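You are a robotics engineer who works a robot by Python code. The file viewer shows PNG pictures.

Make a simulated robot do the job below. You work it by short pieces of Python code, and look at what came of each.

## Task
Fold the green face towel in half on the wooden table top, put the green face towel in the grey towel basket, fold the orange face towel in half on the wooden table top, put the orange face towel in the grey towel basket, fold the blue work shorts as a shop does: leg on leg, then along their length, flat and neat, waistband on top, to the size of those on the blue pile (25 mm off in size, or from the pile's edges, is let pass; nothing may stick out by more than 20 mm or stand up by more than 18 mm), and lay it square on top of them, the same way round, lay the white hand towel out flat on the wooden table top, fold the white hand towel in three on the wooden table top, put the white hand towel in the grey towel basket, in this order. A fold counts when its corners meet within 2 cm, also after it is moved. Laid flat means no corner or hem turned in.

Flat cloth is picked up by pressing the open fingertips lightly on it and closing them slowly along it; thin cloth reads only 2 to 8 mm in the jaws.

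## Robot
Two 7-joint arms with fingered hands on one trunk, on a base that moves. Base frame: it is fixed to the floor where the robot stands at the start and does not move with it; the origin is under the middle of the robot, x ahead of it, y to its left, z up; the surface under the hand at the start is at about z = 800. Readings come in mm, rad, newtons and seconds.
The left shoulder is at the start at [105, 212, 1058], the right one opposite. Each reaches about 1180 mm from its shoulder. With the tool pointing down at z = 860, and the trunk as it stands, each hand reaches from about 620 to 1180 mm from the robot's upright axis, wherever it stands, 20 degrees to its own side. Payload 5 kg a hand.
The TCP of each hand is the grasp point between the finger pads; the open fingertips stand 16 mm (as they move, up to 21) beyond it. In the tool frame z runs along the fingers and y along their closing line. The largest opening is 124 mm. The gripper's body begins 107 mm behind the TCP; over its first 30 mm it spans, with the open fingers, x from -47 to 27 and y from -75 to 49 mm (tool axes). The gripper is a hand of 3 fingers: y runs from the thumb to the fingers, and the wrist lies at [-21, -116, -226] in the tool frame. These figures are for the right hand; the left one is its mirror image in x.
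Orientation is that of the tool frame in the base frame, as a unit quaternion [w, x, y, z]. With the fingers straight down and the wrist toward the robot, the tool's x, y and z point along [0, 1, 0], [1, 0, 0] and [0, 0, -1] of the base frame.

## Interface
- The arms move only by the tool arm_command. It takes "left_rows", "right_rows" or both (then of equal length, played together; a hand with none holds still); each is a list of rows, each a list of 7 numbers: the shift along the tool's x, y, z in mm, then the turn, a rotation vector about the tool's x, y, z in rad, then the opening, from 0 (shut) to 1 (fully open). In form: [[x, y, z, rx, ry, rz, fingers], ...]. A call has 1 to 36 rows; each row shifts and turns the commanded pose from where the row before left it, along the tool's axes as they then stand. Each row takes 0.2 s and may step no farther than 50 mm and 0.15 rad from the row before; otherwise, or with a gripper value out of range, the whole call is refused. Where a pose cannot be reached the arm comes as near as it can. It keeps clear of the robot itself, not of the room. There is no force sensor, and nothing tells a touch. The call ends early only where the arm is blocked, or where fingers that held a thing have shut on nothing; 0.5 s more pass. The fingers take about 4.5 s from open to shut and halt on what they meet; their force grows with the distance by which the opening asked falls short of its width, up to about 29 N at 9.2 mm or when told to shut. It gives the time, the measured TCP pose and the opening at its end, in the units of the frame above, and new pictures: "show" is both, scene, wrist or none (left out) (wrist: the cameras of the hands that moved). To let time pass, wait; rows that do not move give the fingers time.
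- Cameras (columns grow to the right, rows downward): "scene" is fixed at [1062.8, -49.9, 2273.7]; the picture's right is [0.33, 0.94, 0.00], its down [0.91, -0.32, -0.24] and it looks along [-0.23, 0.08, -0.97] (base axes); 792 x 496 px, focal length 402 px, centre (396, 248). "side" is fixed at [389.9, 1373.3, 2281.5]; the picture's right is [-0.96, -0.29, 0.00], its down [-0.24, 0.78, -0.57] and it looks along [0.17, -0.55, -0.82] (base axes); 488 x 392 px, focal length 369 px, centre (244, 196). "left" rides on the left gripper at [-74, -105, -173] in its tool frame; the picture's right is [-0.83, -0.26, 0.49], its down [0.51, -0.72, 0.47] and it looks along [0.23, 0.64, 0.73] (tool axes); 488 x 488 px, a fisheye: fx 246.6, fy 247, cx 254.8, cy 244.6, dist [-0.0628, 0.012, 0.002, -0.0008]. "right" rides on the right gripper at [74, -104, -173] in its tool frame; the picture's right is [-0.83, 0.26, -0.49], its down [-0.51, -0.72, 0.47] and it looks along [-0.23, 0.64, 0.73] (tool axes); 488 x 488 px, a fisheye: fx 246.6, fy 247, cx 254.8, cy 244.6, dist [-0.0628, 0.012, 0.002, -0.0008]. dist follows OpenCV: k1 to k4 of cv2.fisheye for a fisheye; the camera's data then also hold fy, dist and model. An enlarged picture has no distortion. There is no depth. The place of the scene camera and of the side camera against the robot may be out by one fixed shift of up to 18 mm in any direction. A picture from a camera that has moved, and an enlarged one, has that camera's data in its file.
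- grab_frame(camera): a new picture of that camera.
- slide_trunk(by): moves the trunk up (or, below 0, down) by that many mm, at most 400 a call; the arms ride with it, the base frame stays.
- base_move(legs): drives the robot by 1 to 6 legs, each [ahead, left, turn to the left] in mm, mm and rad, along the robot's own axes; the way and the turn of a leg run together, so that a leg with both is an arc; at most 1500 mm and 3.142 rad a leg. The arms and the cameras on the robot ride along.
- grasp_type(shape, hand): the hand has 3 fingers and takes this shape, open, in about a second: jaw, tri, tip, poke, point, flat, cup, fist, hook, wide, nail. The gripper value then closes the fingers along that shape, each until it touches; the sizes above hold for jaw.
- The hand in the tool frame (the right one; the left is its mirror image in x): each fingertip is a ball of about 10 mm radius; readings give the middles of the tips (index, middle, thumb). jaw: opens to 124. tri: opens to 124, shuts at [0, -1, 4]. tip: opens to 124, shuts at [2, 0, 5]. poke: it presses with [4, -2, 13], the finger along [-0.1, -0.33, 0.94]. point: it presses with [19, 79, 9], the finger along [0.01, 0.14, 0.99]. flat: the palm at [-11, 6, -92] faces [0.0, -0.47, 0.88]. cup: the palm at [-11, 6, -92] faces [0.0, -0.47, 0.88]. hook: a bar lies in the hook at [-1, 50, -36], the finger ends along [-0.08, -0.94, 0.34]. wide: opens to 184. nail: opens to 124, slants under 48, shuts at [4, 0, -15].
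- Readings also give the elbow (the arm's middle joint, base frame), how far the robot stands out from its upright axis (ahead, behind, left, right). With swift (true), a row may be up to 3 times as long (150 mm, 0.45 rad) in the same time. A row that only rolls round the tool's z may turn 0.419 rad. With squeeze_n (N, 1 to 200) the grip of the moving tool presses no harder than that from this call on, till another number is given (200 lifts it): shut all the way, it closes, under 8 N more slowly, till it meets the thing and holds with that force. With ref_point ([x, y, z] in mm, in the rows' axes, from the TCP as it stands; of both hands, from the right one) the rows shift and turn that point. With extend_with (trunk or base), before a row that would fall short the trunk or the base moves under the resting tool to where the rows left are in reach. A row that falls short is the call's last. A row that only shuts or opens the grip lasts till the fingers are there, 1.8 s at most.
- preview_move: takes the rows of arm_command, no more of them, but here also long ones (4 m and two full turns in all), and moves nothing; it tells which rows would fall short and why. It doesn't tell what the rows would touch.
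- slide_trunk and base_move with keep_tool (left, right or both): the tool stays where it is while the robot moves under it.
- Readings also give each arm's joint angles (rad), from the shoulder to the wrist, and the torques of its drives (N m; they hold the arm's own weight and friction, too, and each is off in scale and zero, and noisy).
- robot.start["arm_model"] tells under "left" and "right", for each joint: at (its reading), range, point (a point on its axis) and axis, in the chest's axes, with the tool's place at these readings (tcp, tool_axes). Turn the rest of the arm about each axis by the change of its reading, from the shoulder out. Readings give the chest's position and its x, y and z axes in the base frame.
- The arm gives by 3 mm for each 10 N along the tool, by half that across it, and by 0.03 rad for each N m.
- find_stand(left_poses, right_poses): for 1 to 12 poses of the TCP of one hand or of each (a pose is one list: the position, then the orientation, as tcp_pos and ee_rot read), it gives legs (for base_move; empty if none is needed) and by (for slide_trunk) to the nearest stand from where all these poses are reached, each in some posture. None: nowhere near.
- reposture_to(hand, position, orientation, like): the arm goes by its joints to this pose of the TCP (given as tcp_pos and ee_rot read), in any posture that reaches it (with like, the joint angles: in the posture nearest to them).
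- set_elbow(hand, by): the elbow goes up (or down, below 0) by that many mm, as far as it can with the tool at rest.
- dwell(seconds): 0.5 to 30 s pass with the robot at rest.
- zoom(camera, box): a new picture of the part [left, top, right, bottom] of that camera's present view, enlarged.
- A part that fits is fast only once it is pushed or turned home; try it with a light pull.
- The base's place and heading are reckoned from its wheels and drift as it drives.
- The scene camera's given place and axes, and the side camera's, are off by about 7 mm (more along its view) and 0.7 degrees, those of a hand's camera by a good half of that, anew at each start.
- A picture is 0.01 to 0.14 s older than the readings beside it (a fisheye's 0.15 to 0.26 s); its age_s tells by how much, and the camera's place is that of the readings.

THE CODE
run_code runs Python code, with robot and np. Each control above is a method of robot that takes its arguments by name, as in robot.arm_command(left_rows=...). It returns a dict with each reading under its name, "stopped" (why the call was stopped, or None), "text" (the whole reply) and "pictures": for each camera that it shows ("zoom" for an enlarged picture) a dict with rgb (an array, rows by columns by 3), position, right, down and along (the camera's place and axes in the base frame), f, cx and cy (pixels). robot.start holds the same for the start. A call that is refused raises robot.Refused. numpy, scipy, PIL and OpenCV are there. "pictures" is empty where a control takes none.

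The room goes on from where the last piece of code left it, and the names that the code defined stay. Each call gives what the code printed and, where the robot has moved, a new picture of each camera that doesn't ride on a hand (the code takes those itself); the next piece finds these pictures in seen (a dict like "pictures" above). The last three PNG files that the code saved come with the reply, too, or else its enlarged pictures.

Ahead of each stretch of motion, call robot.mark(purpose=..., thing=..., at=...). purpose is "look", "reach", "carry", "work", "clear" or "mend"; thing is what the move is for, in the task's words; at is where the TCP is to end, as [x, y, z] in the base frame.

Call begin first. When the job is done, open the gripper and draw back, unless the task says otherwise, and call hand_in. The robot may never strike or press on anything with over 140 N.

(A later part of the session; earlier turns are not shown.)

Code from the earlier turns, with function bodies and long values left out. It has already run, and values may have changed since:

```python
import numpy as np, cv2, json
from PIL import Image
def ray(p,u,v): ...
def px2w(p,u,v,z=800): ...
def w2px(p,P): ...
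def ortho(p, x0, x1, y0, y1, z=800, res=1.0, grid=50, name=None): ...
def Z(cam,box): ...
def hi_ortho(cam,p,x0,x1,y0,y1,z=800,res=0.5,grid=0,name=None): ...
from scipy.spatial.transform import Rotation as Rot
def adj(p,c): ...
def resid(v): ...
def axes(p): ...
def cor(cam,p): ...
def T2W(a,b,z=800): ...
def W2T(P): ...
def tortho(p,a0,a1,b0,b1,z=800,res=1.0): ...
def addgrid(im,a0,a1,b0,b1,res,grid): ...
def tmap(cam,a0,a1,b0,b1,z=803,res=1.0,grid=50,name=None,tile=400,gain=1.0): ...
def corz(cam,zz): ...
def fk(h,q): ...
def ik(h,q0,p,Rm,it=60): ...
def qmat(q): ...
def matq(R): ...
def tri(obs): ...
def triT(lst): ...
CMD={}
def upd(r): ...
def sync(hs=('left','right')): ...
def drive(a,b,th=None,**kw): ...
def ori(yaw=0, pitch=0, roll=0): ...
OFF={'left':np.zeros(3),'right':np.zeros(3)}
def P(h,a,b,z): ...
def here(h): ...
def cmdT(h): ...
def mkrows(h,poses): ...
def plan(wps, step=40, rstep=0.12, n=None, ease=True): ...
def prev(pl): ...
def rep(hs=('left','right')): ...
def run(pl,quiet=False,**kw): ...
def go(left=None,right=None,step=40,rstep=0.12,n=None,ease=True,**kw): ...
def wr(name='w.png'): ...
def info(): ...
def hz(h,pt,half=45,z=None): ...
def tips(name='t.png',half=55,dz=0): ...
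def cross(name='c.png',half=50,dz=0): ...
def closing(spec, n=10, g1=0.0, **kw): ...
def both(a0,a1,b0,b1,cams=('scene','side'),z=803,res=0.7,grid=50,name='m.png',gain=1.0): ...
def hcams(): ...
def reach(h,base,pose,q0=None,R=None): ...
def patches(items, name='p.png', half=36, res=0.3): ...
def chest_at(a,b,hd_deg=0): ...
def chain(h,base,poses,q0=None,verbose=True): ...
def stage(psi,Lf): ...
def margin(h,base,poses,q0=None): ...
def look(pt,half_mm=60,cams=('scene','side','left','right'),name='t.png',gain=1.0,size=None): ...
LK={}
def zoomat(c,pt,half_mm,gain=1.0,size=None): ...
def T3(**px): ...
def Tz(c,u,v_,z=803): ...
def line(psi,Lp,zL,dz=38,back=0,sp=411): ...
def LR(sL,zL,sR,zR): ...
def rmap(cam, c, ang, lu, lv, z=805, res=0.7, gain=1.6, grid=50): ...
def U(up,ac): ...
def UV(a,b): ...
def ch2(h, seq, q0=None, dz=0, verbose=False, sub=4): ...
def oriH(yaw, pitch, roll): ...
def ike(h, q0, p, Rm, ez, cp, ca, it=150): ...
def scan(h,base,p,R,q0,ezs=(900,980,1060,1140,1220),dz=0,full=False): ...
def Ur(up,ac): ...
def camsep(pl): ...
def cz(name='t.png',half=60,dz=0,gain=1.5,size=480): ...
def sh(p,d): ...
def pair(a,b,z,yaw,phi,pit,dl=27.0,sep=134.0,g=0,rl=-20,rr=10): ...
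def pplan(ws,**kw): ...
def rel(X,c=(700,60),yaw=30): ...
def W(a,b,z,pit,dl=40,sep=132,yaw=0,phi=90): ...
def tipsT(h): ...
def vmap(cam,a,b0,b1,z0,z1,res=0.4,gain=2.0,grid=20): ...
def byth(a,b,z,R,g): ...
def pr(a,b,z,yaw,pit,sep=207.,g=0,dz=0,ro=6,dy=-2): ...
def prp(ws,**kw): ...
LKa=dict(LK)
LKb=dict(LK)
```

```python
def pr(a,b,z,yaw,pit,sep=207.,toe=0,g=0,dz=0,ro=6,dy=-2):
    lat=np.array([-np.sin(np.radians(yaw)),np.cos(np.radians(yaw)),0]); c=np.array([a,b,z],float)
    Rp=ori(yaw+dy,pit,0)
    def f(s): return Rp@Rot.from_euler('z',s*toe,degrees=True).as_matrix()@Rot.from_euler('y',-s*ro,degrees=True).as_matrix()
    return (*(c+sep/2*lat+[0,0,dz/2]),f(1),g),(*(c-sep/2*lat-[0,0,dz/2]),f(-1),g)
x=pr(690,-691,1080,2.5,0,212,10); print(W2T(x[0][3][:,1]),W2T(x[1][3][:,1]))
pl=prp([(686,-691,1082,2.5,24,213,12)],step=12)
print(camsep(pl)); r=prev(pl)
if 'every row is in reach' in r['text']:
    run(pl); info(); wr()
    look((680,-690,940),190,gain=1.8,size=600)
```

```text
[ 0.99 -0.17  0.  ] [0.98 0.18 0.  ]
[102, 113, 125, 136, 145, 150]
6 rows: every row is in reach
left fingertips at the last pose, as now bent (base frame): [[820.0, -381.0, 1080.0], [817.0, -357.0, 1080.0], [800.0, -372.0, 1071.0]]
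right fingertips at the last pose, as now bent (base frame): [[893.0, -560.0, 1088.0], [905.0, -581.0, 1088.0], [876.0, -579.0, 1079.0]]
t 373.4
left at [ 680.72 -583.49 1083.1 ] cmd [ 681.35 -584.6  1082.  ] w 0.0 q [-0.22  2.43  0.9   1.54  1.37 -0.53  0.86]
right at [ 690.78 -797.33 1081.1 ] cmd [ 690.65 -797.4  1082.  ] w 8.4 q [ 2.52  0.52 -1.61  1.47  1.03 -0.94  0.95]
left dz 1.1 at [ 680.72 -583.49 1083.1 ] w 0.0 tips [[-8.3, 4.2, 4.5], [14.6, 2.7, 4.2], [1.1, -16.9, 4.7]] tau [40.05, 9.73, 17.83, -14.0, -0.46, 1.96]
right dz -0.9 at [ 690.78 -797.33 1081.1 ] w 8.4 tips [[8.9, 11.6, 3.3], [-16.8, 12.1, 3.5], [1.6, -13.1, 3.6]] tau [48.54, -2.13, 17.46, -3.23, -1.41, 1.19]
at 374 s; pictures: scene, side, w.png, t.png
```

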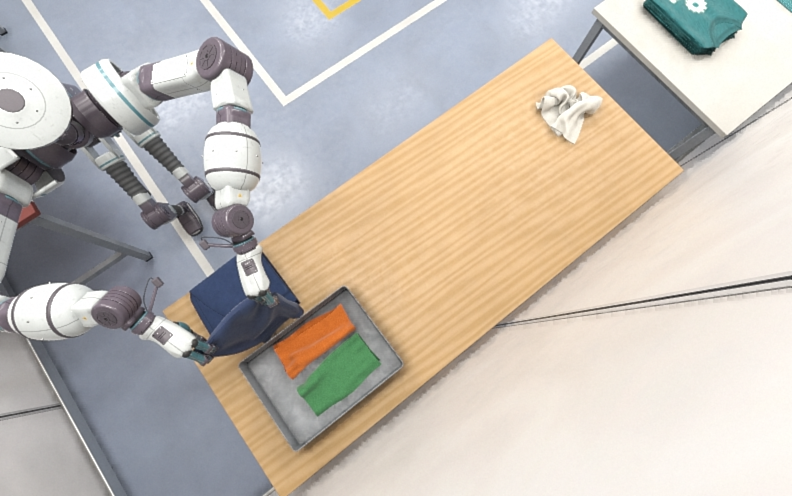

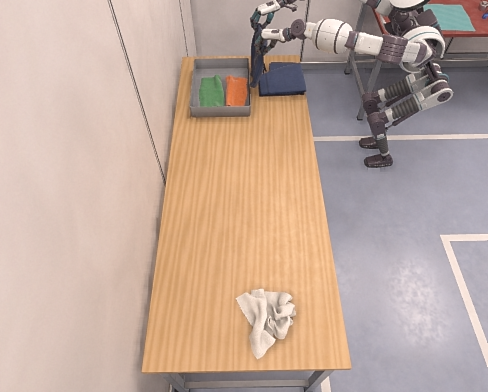

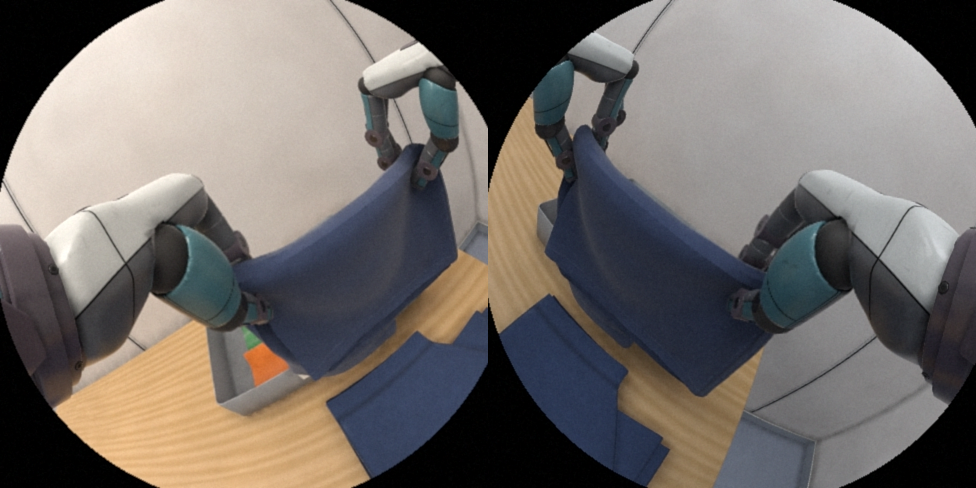

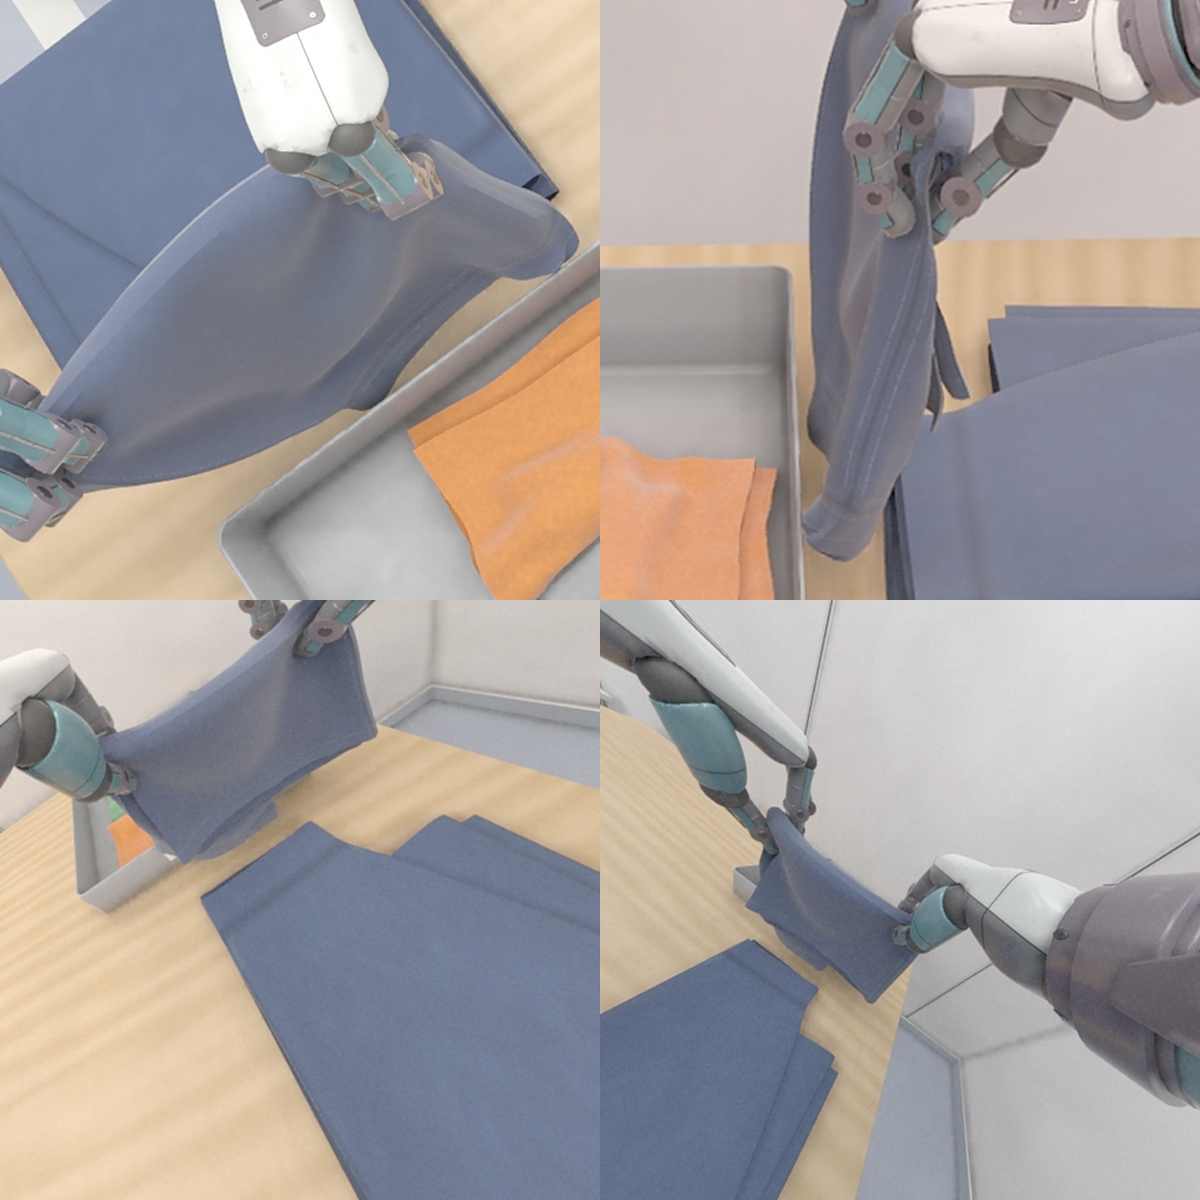

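```python
pl=prp([(684,-691,1045,2.5,24,213,12),(668,-691,990,2.5,26,213,12),(634,-691,939,2.5,29,213,11),(588,-691,934,2.5,32,213,10)],step=15)
print(camsep(pl)); r=prev(pl)
if 'every row is in reach' in r['text']:
    run(pl); info(); wr()
    look((630,-690,860),170,gain=1.9,size=600)
```

```text
[150, 150, 150, 150, 150, 150, 150, 149, 149, 148, 147, 146, 145, 144, 143, 142, 142]
17 rows: every row is in reach
left fingertips at the last pose, as now bent (base frame): [[727.0, -410.0, 932.0], [723.0, -386.0, 932.0], [708.0, -402.0, 921.0]]
right fingertips at the last pose, as now bent (base frame): [[799.0, -589.0, 942.0], [811.0, -611.0, 942.0], [783.0, -607.0, 929.0]]
t 379.9
left at [ 583.61 -584.47  934.3 ] cmd [ 583.35 -584.6   934.  ] w 0.0 q [-0.48  2.17  1.04  1.98  0.47 -0.71  1.5 ]
right at [ 592.16 -797.43  933.9 ] cmd [ 592.65 -797.4   934.  ] w 8.5 q [ 2.32  0.67 -1.66  1.91  0.47 -1.04  1.4 ]
left dz 0.3 at [ 583.61 -584.47  934.3 ] w 0.0 tips [[-8.3, 4.2, 4.5], [14.6, 2.7, 4.2], [1.1, -16.9, 4.7]] tau [33.82, 7.81, 18.88, -6.92, -0.92, 0.34]
right dz -0.1 at [ 592.16 -797.43  933.9 ] w 8.5 tips [[8.9, 11.6, 3.3], [-16.8, 12.1, 3.5], [1.6, -13.1, 3.6]] tau [43.61, -1.08, 18.84, -0.85, -1.64, 0.39]
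at 380 s; pictures: scene, side, w.png, t.png
```

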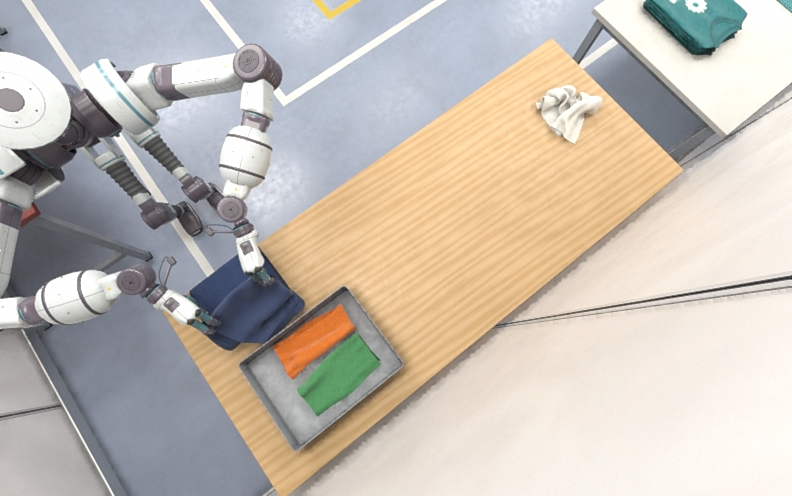

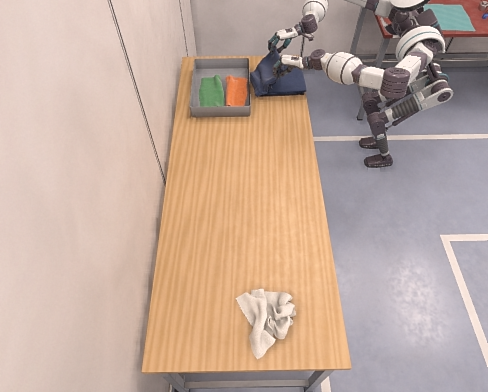

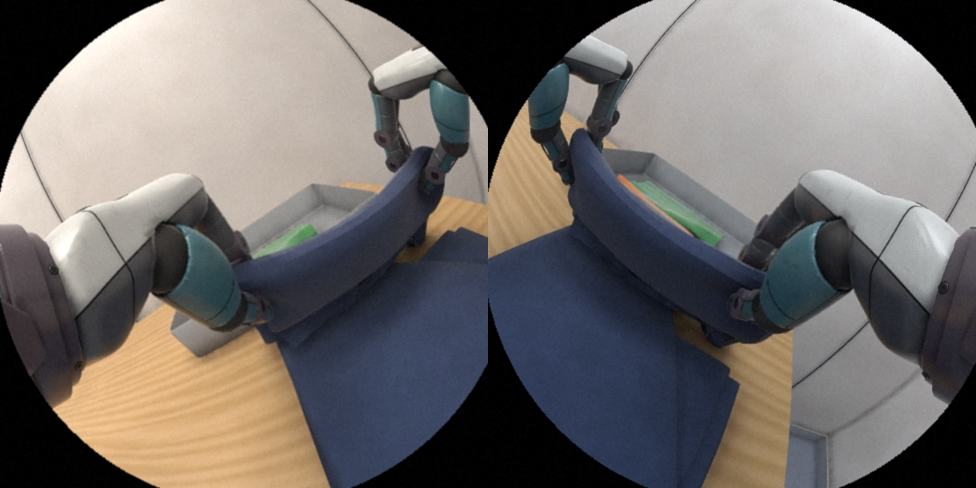

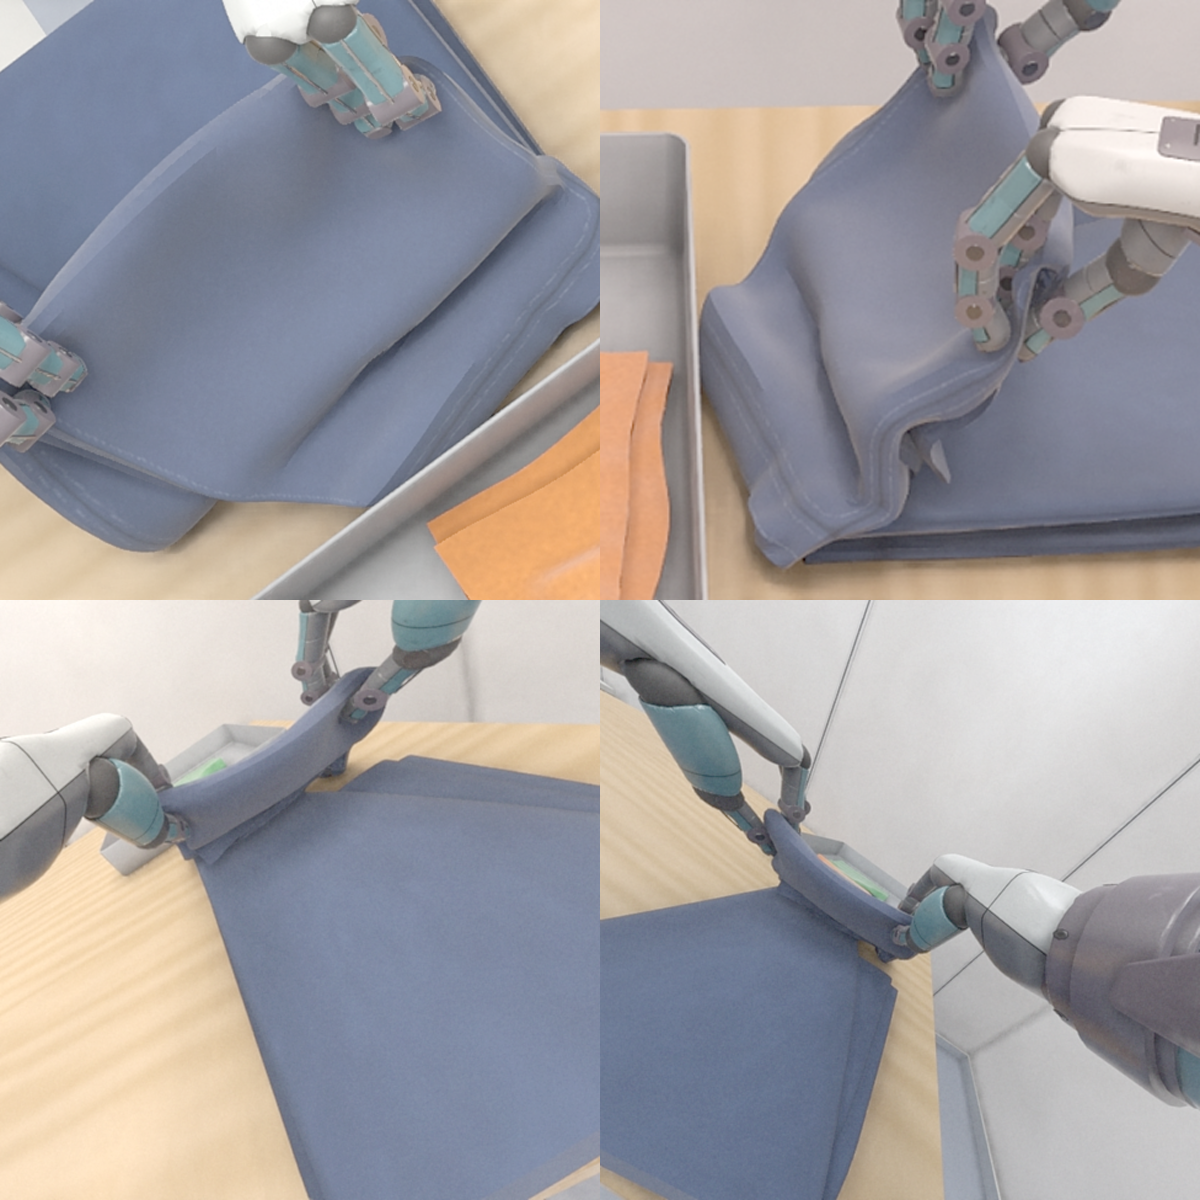

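```python
pl=prp([(560,-691,940,2.5,34,213,10),(528,-691,936,2.5,36,213,9)],step=12)
r=prev(pl)
if 'every row is in reach' in r['text']:
    run(pl); info(); wr()
    look((600,-690,860),170,gain=1.9,size=600)
    both(380,760,-900,-500,z=826,res=0.6,gain=1.8)
```

```text
7 rows: every row is in reach
left fingertips at the last pose, as now bent (base frame): [[670.0, -427.0, 934.0], [666.0, -404.0, 935.0], [652.0, -419.0, 922.0]]
right fingertips at the last pose, as now bent (base frame): [[742.0, -608.0, 945.0], [754.0, -629.0, 945.0], [726.0, -624.0, 931.0]]
t 381.8
left at [ 523.57 -584.15  935.8 ] cmd [ 523.35 -584.6   936.  ] w 0.0 q [-0.5   2.07  1.06  2.17  0.3  -0.83  1.58]
right at [ 532.52 -797.55  936.3 ] cmd [ 532.65 -797.4   936.  ] w 8.4 q [ 2.3   0.72 -1.66  2.1   0.34 -1.18  1.49]
left dz -0.2 at [ 523.57 -584.15  935.8 ] w 0.0 tips [[-8.3, 4.2, 4.5], [14.6, 2.7, 4.2], [1.1, -16.9, 4.7]] tau [30.71, 7.94, 18.29, -5.06, -1.42, 0.1]
right dz 0.3 at [ 532.52 -797.55  936.3 ] w 8.4 tips [[8.9, 11.6, 3.3], [-16.8, 12.1, 3.5], [1.6, -13.1, 3.6]] tau [37.89, -2.04, 18.32, -2.09, -1.83, 0.26]
at 382 s; pictures: scene, side, w.png, t.png, m.png
```

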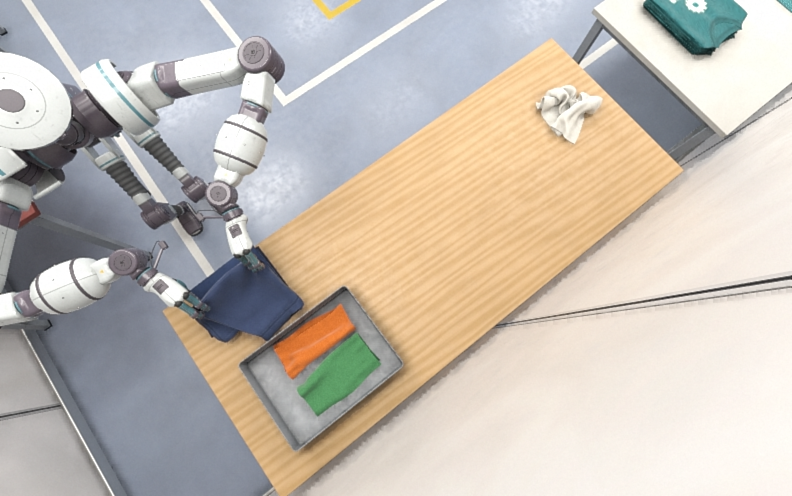

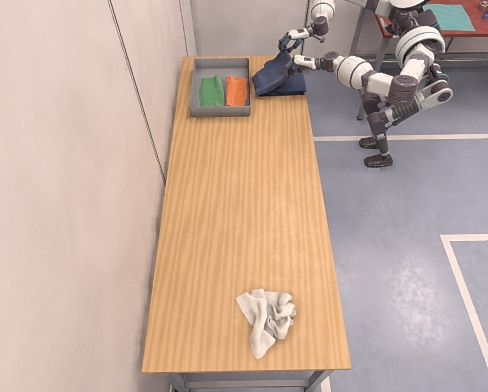

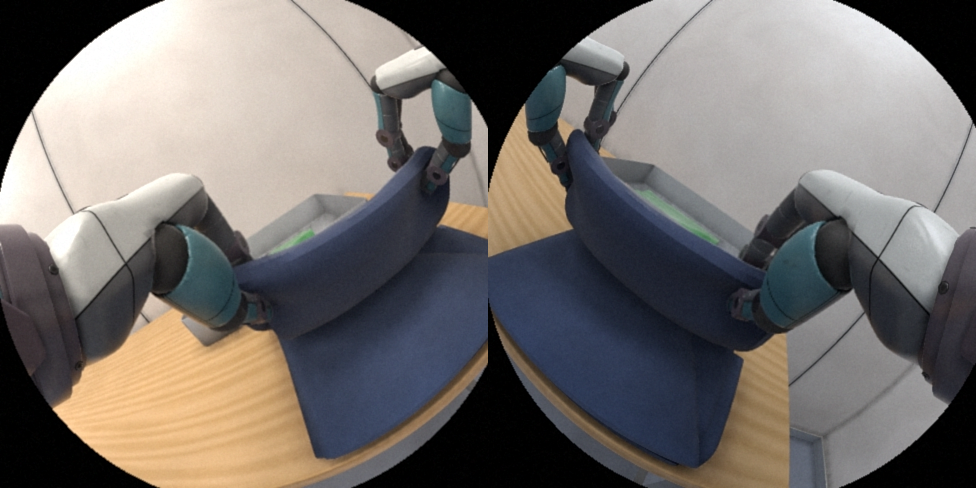

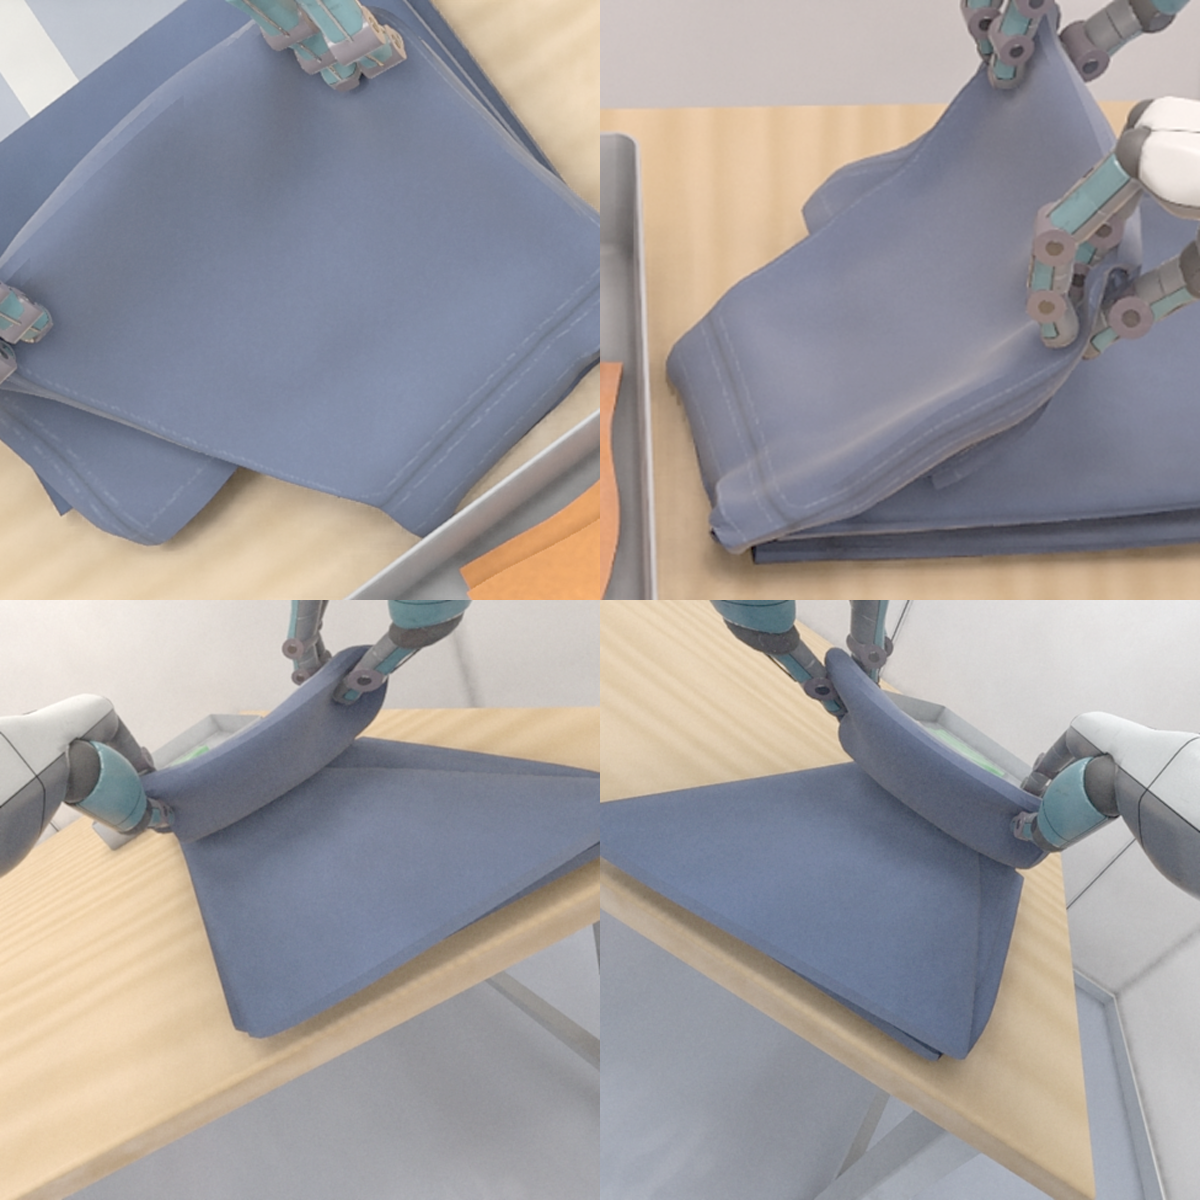

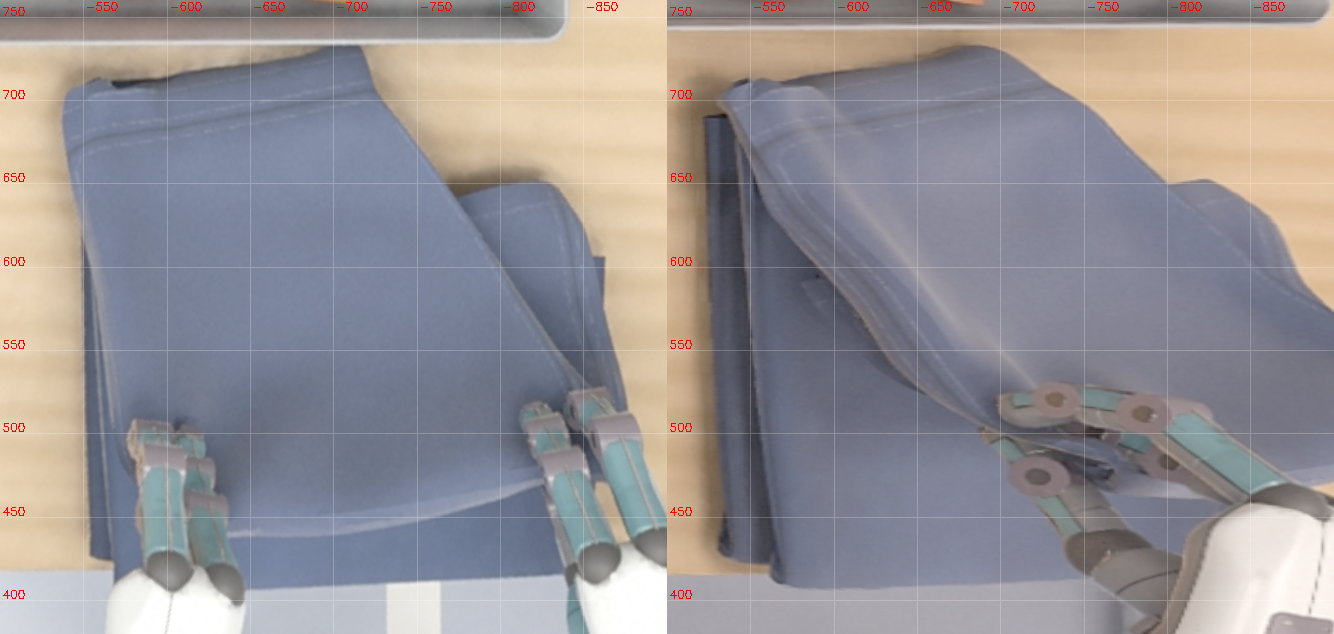

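```python
pl=prp([(492,-693,898,0.5,42,212,6),(462,-693,853,0,47,211,3)],step=12)
r=prev(pl)
if 'every row is in reach' in r['text']:
    run(pl); info(); print(tipsT('left'),tipsT('right')); wr()
    both(380,760,-900,-500,z=828,res=0.55,gain=1.8)
    cz(half=50,gain=2.2,size=440,dz=10,name='g.png')
```

```text
12 rows: every row is in reach
left fingertips at the last pose, as now bent (base frame): [[613.0, -448.0, 853.0], [608.0, -425.0, 852.0], [597.0, -441.0, 837.0]]
right fingertips at the last pose, as now bent (base frame): [[675.0, -631.0, 865.0], [685.0, -654.0, 864.0], [661.0, -644.0, 846.0]]
t 384.9
left at [ 461.82 -586.97  855.6 ] cmd [ 462.  -587.5  853. ] w 0.0 q [-0.79  1.99  1.07  2.32 -0.3  -1.04  1.91]
right at [ 461.5  -798.83  853.7 ] cmd [ 462.  -798.5  853. ] w 8.4 q [ 2.09  0.69 -1.76  2.26 -0.15 -1.5   1.74]
left dz 2.6 at [ 461.82 -586.97  855.6 ] w 0.0 tips [[-8.1, 4.9, 5.2], [14.5, 4.3, 4.2], [1.7, -16.5, 5.8]] tau [22.8, 3.04, 13.01, 1.64, -0.49, -0.04]
right dz 0.7 at [ 461.5  -798.83  853.7 ] w 8.4 tips [[8.9, 11.6, 3.3], [-16.5, 13.1, 4.4], [1.0, -12.9, 2.9]] tau [34.58, 1.04, 15.37, 3.6, -1.77, 0.04]
[[ 467.7 -596.   855.9]
 [ 469.9 -573.5  855.4]
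 [ 455.1 -584.8  839.5]] [[ 471.2 -789.4  860.2]
 [ 475.  -814.5  859.6]
 [ 454.7 -798.   842.4]]
at 385 s; pictures: scene, side, w.png, m.png, g.png
```

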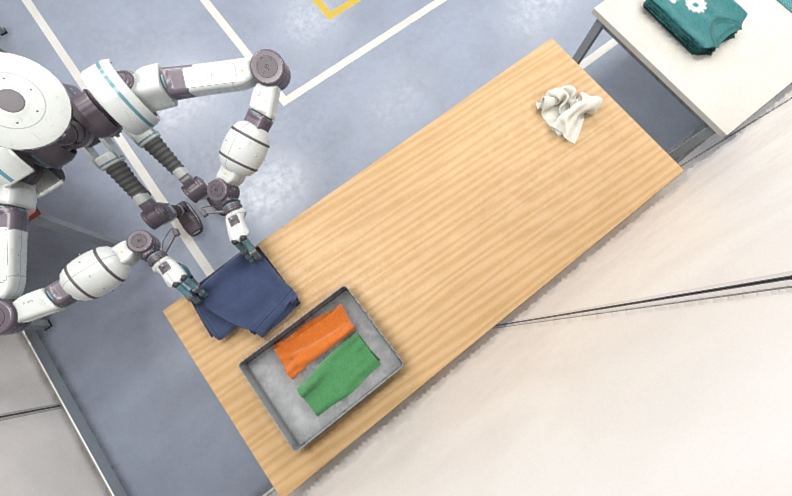

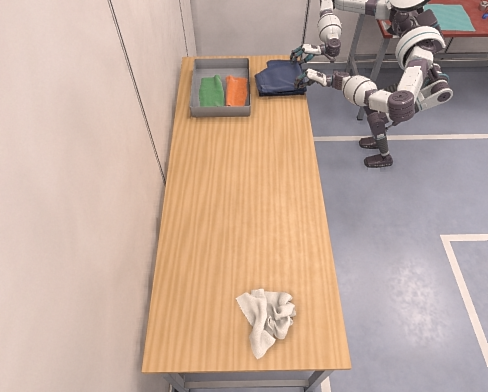

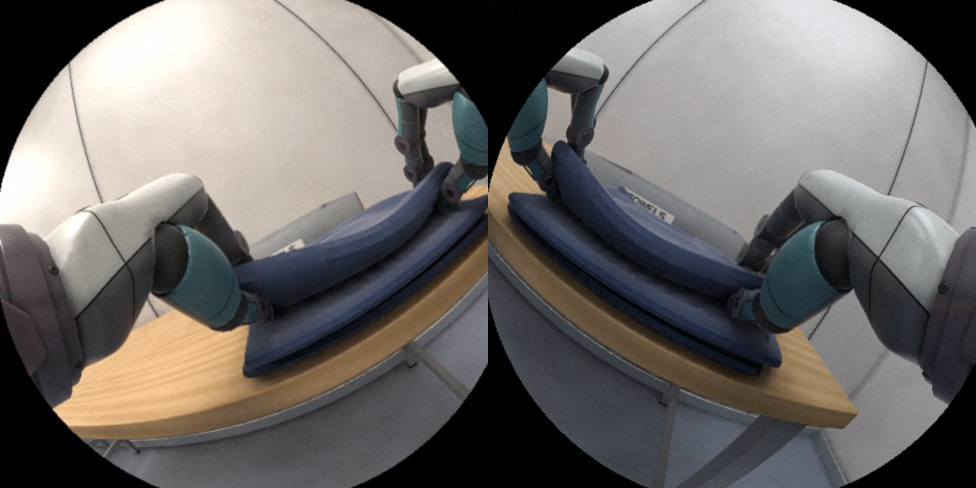

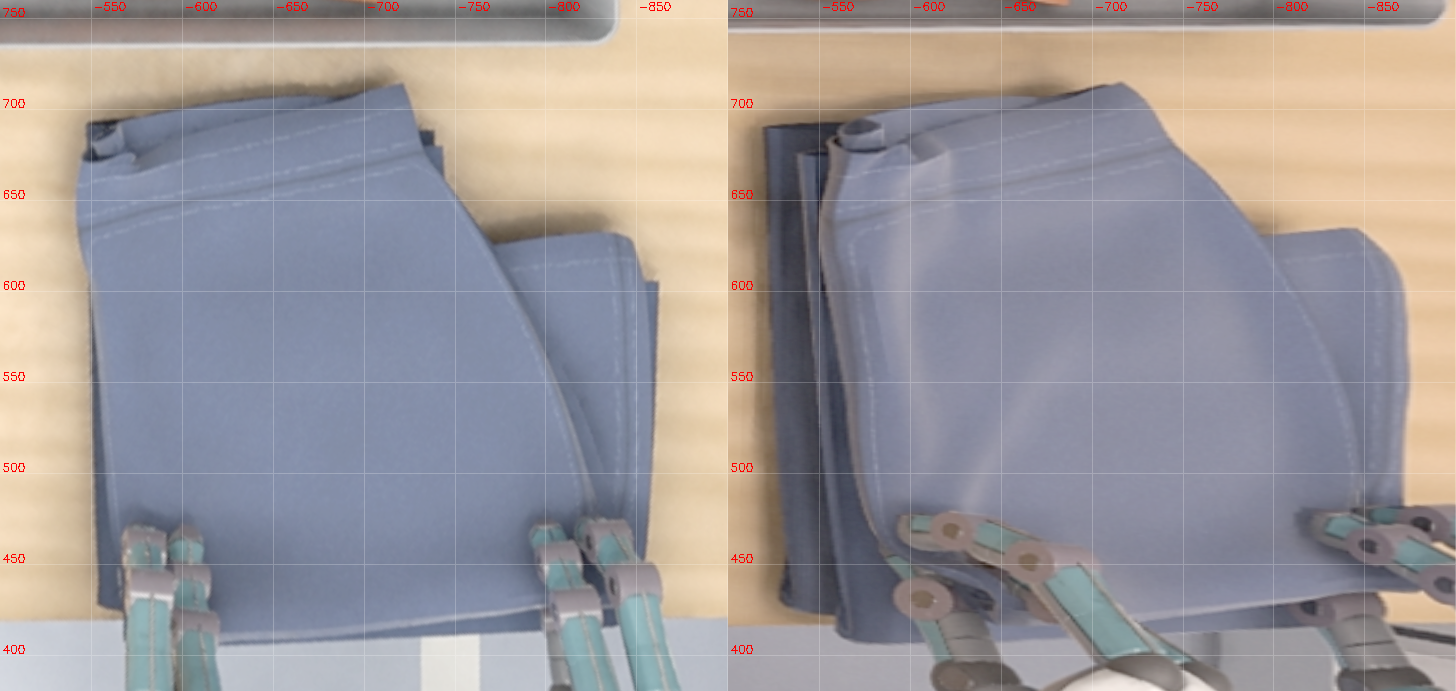

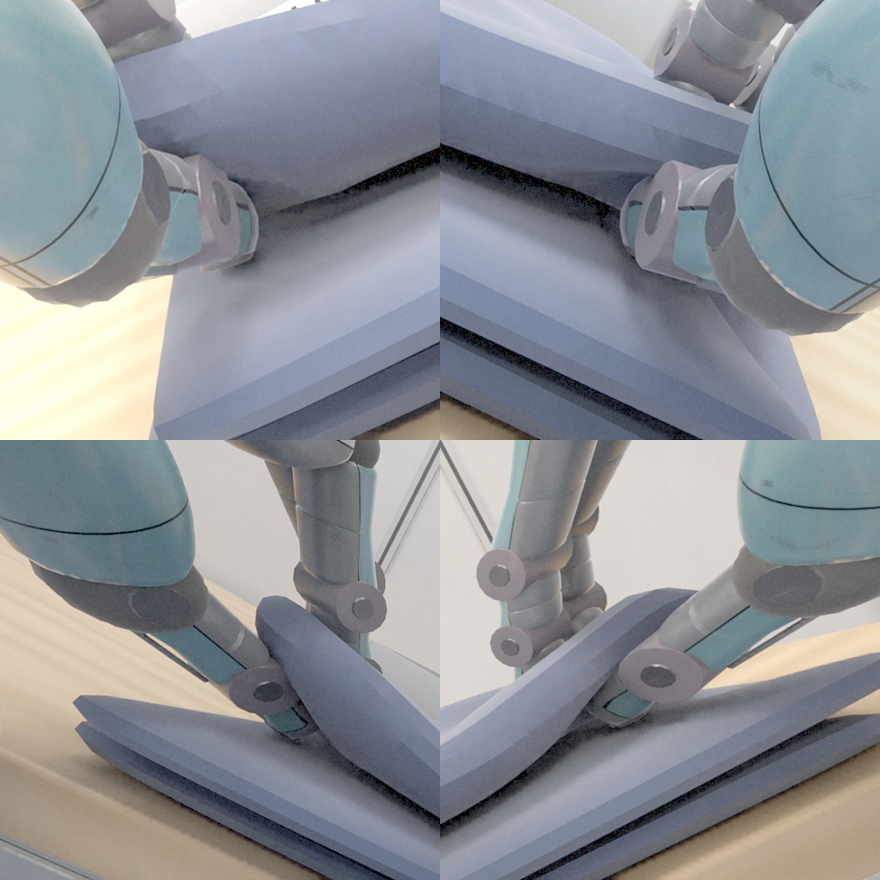

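```python
pl=prp([dict(a=452,b=-693,z=857,yaw=-1.6,pit=49,sep=211,toe=2,dz=2),dict(a=446,b=-693,z=856,yaw=-3.2,pit=50,sep=211,toe=2,dz=2)],step=6)
r=prev(pl)
if 'every row is in reach' in r['text']:
    run(pl); info(); print(tipsT('left'),tipsT('right'))
    both(380,760,-900,-500,z=834,res=0.55,gain=1.8)
```

```text
6 rows: every row is in reach
left fingertips at the last pose, as now bent (base frame): [[603.0, -451.0, 858.0], [599.0, -428.0, 857.0], [589.0, -444.0, 842.0]]
right fingertips at the last pose, as now bent (base frame): [[655.0, -638.0, 867.0], [663.0, -662.0, 867.0], [641.0, -651.0, 848.0]]
t 386.7
left at [ 451.7  -587.16  857.3 ] cmd [ 451.89 -587.66  857.  ] w 0.0 q [-0.82  1.96  1.06  2.33 -0.42 -1.    1.96]
right at [ 440.12 -798.54  855.3 ] cmd [ 440.11 -798.34  855.  ] w 8.4 q [ 2.06  0.65 -1.77  2.3  -0.23 -1.66  1.75]
left dz 0.3 at [ 451.7  -587.16  857.3 ] w 0.0 tips [[-8.1, 4.9, 5.2], [14.5, 4.3, 4.2], [1.7, -16.5, 5.8]] tau [24.56, 2.51, 15.75, 1.53, -1.37, -0.38]
right dz 0.3 at [ 440.12 -798.54  855.3 ] w 8.4 tips [[8.9, 11.6, 3.3], [-16.5, 13.1, 4.4], [0.7, -13.1, 3.0]] tau [33.84, 0.57, 13.53, 4.06, -1.9, -0.34]
[[ 457.2 -596.5  858. ]
 [ 460.3 -574.1  857.4]
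 [ 445.9 -584.9  840.9]] [[ 450.  -789.8  862.4]
 [ 452.1 -815.2  861.8]
 [ 433.9 -797.4  843.4]]
at 387 s; pictures: scene, side, m.png
```

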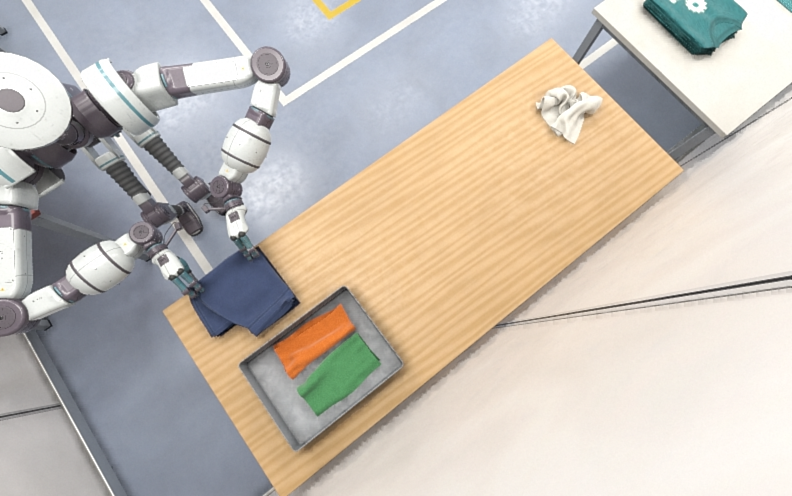

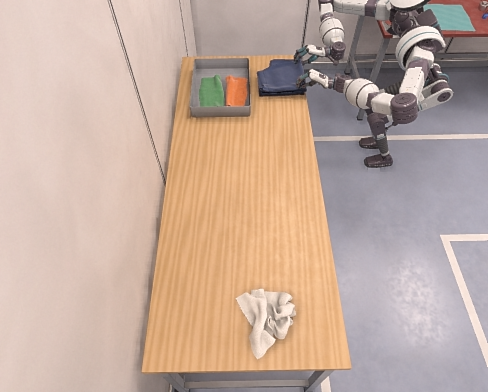

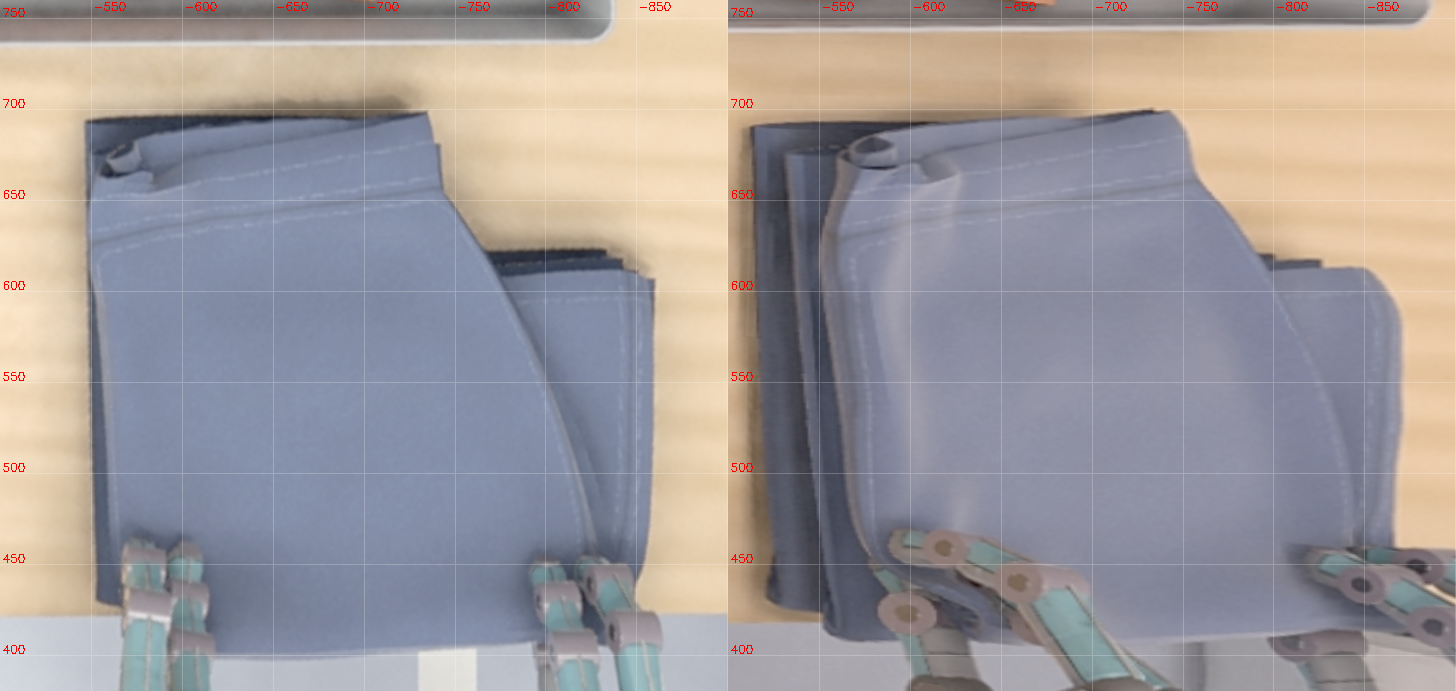

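```python
robot.mark(purpose='clear',thing='blue work shorts (on the pile)',at=T2W(395,-800,880).tolist())
RL=CMD['left'][1]; RR=CMD['right'][1]
def seqth(h,R,pts): return [(P(h,*byth(a,b,z,R,g)[:3]),R,g) for a,b,z,g in pts]
ptsR=[(434-i*0.4,-797.5,843.5,g) for i,g in enumerate(np.linspace(0.04,0.3,7))]+[(424,-798,843,.33),(410,-799,842,.36),(394,-800,841,.38),(383,-800,840,.38),(380,-800,840,.38)]
run({'right':seqth('right',RR,ptsR)},quiet=True)
ptsL=[(446-i*0.4,-585,842,g) for i,g in enumerate(np.linspace(0.04,0.3,7))]+[(436,-584,842,.33),(421,-583,842,.36),(403,-582,841,.38),(387,-581,840,.38),(378,-580,840,.38)]
run({'left':seqth('left',RL,ptsL)},quiet=True); info(); print(tipsT('left'),tipsT('right'))
both(380,760,-900,-500,z=838,res=0.55,gain=1.8); wr()
Image.fromarray(np.vstack([vmap(c,425,-880,-530,790,890,res=0.3) for c in ('left','right')])).save('a.png')
```

```text
left dz 0.4 at [ 397.37 -582.34  868.7 ] w 45.8 tips [[-8.4, 32.6, 4.8], [15.9, 32.5, 4.8], [0.3, -34.2, 2.9]] tau [21.75, 3.11, 15.57, 2.14, -1.32, -0.54]
right dz 0.1 at [ 399.14 -800.93  868.4 ] w 47.9 tips [[7.4, 32.9, 4.9], [-16.1, 33.9, 5.2], [0.4, -33.3, 2.4]] tau [32.95, -0.94, 14.85, 3.16, -1.88, -0.23]
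[[ 420.  -594.5  891. ]
 [ 424.6 -570.6  890. ]
 [ 378.  -579.3  840.6]] [[ 424.  -794.2  890.7]
 [ 425.1 -817.7  890.3]
 [ 379.5 -799.6  841.4]]
at 392 s; pictures: scene, side, m.png, w.png, a.png
```

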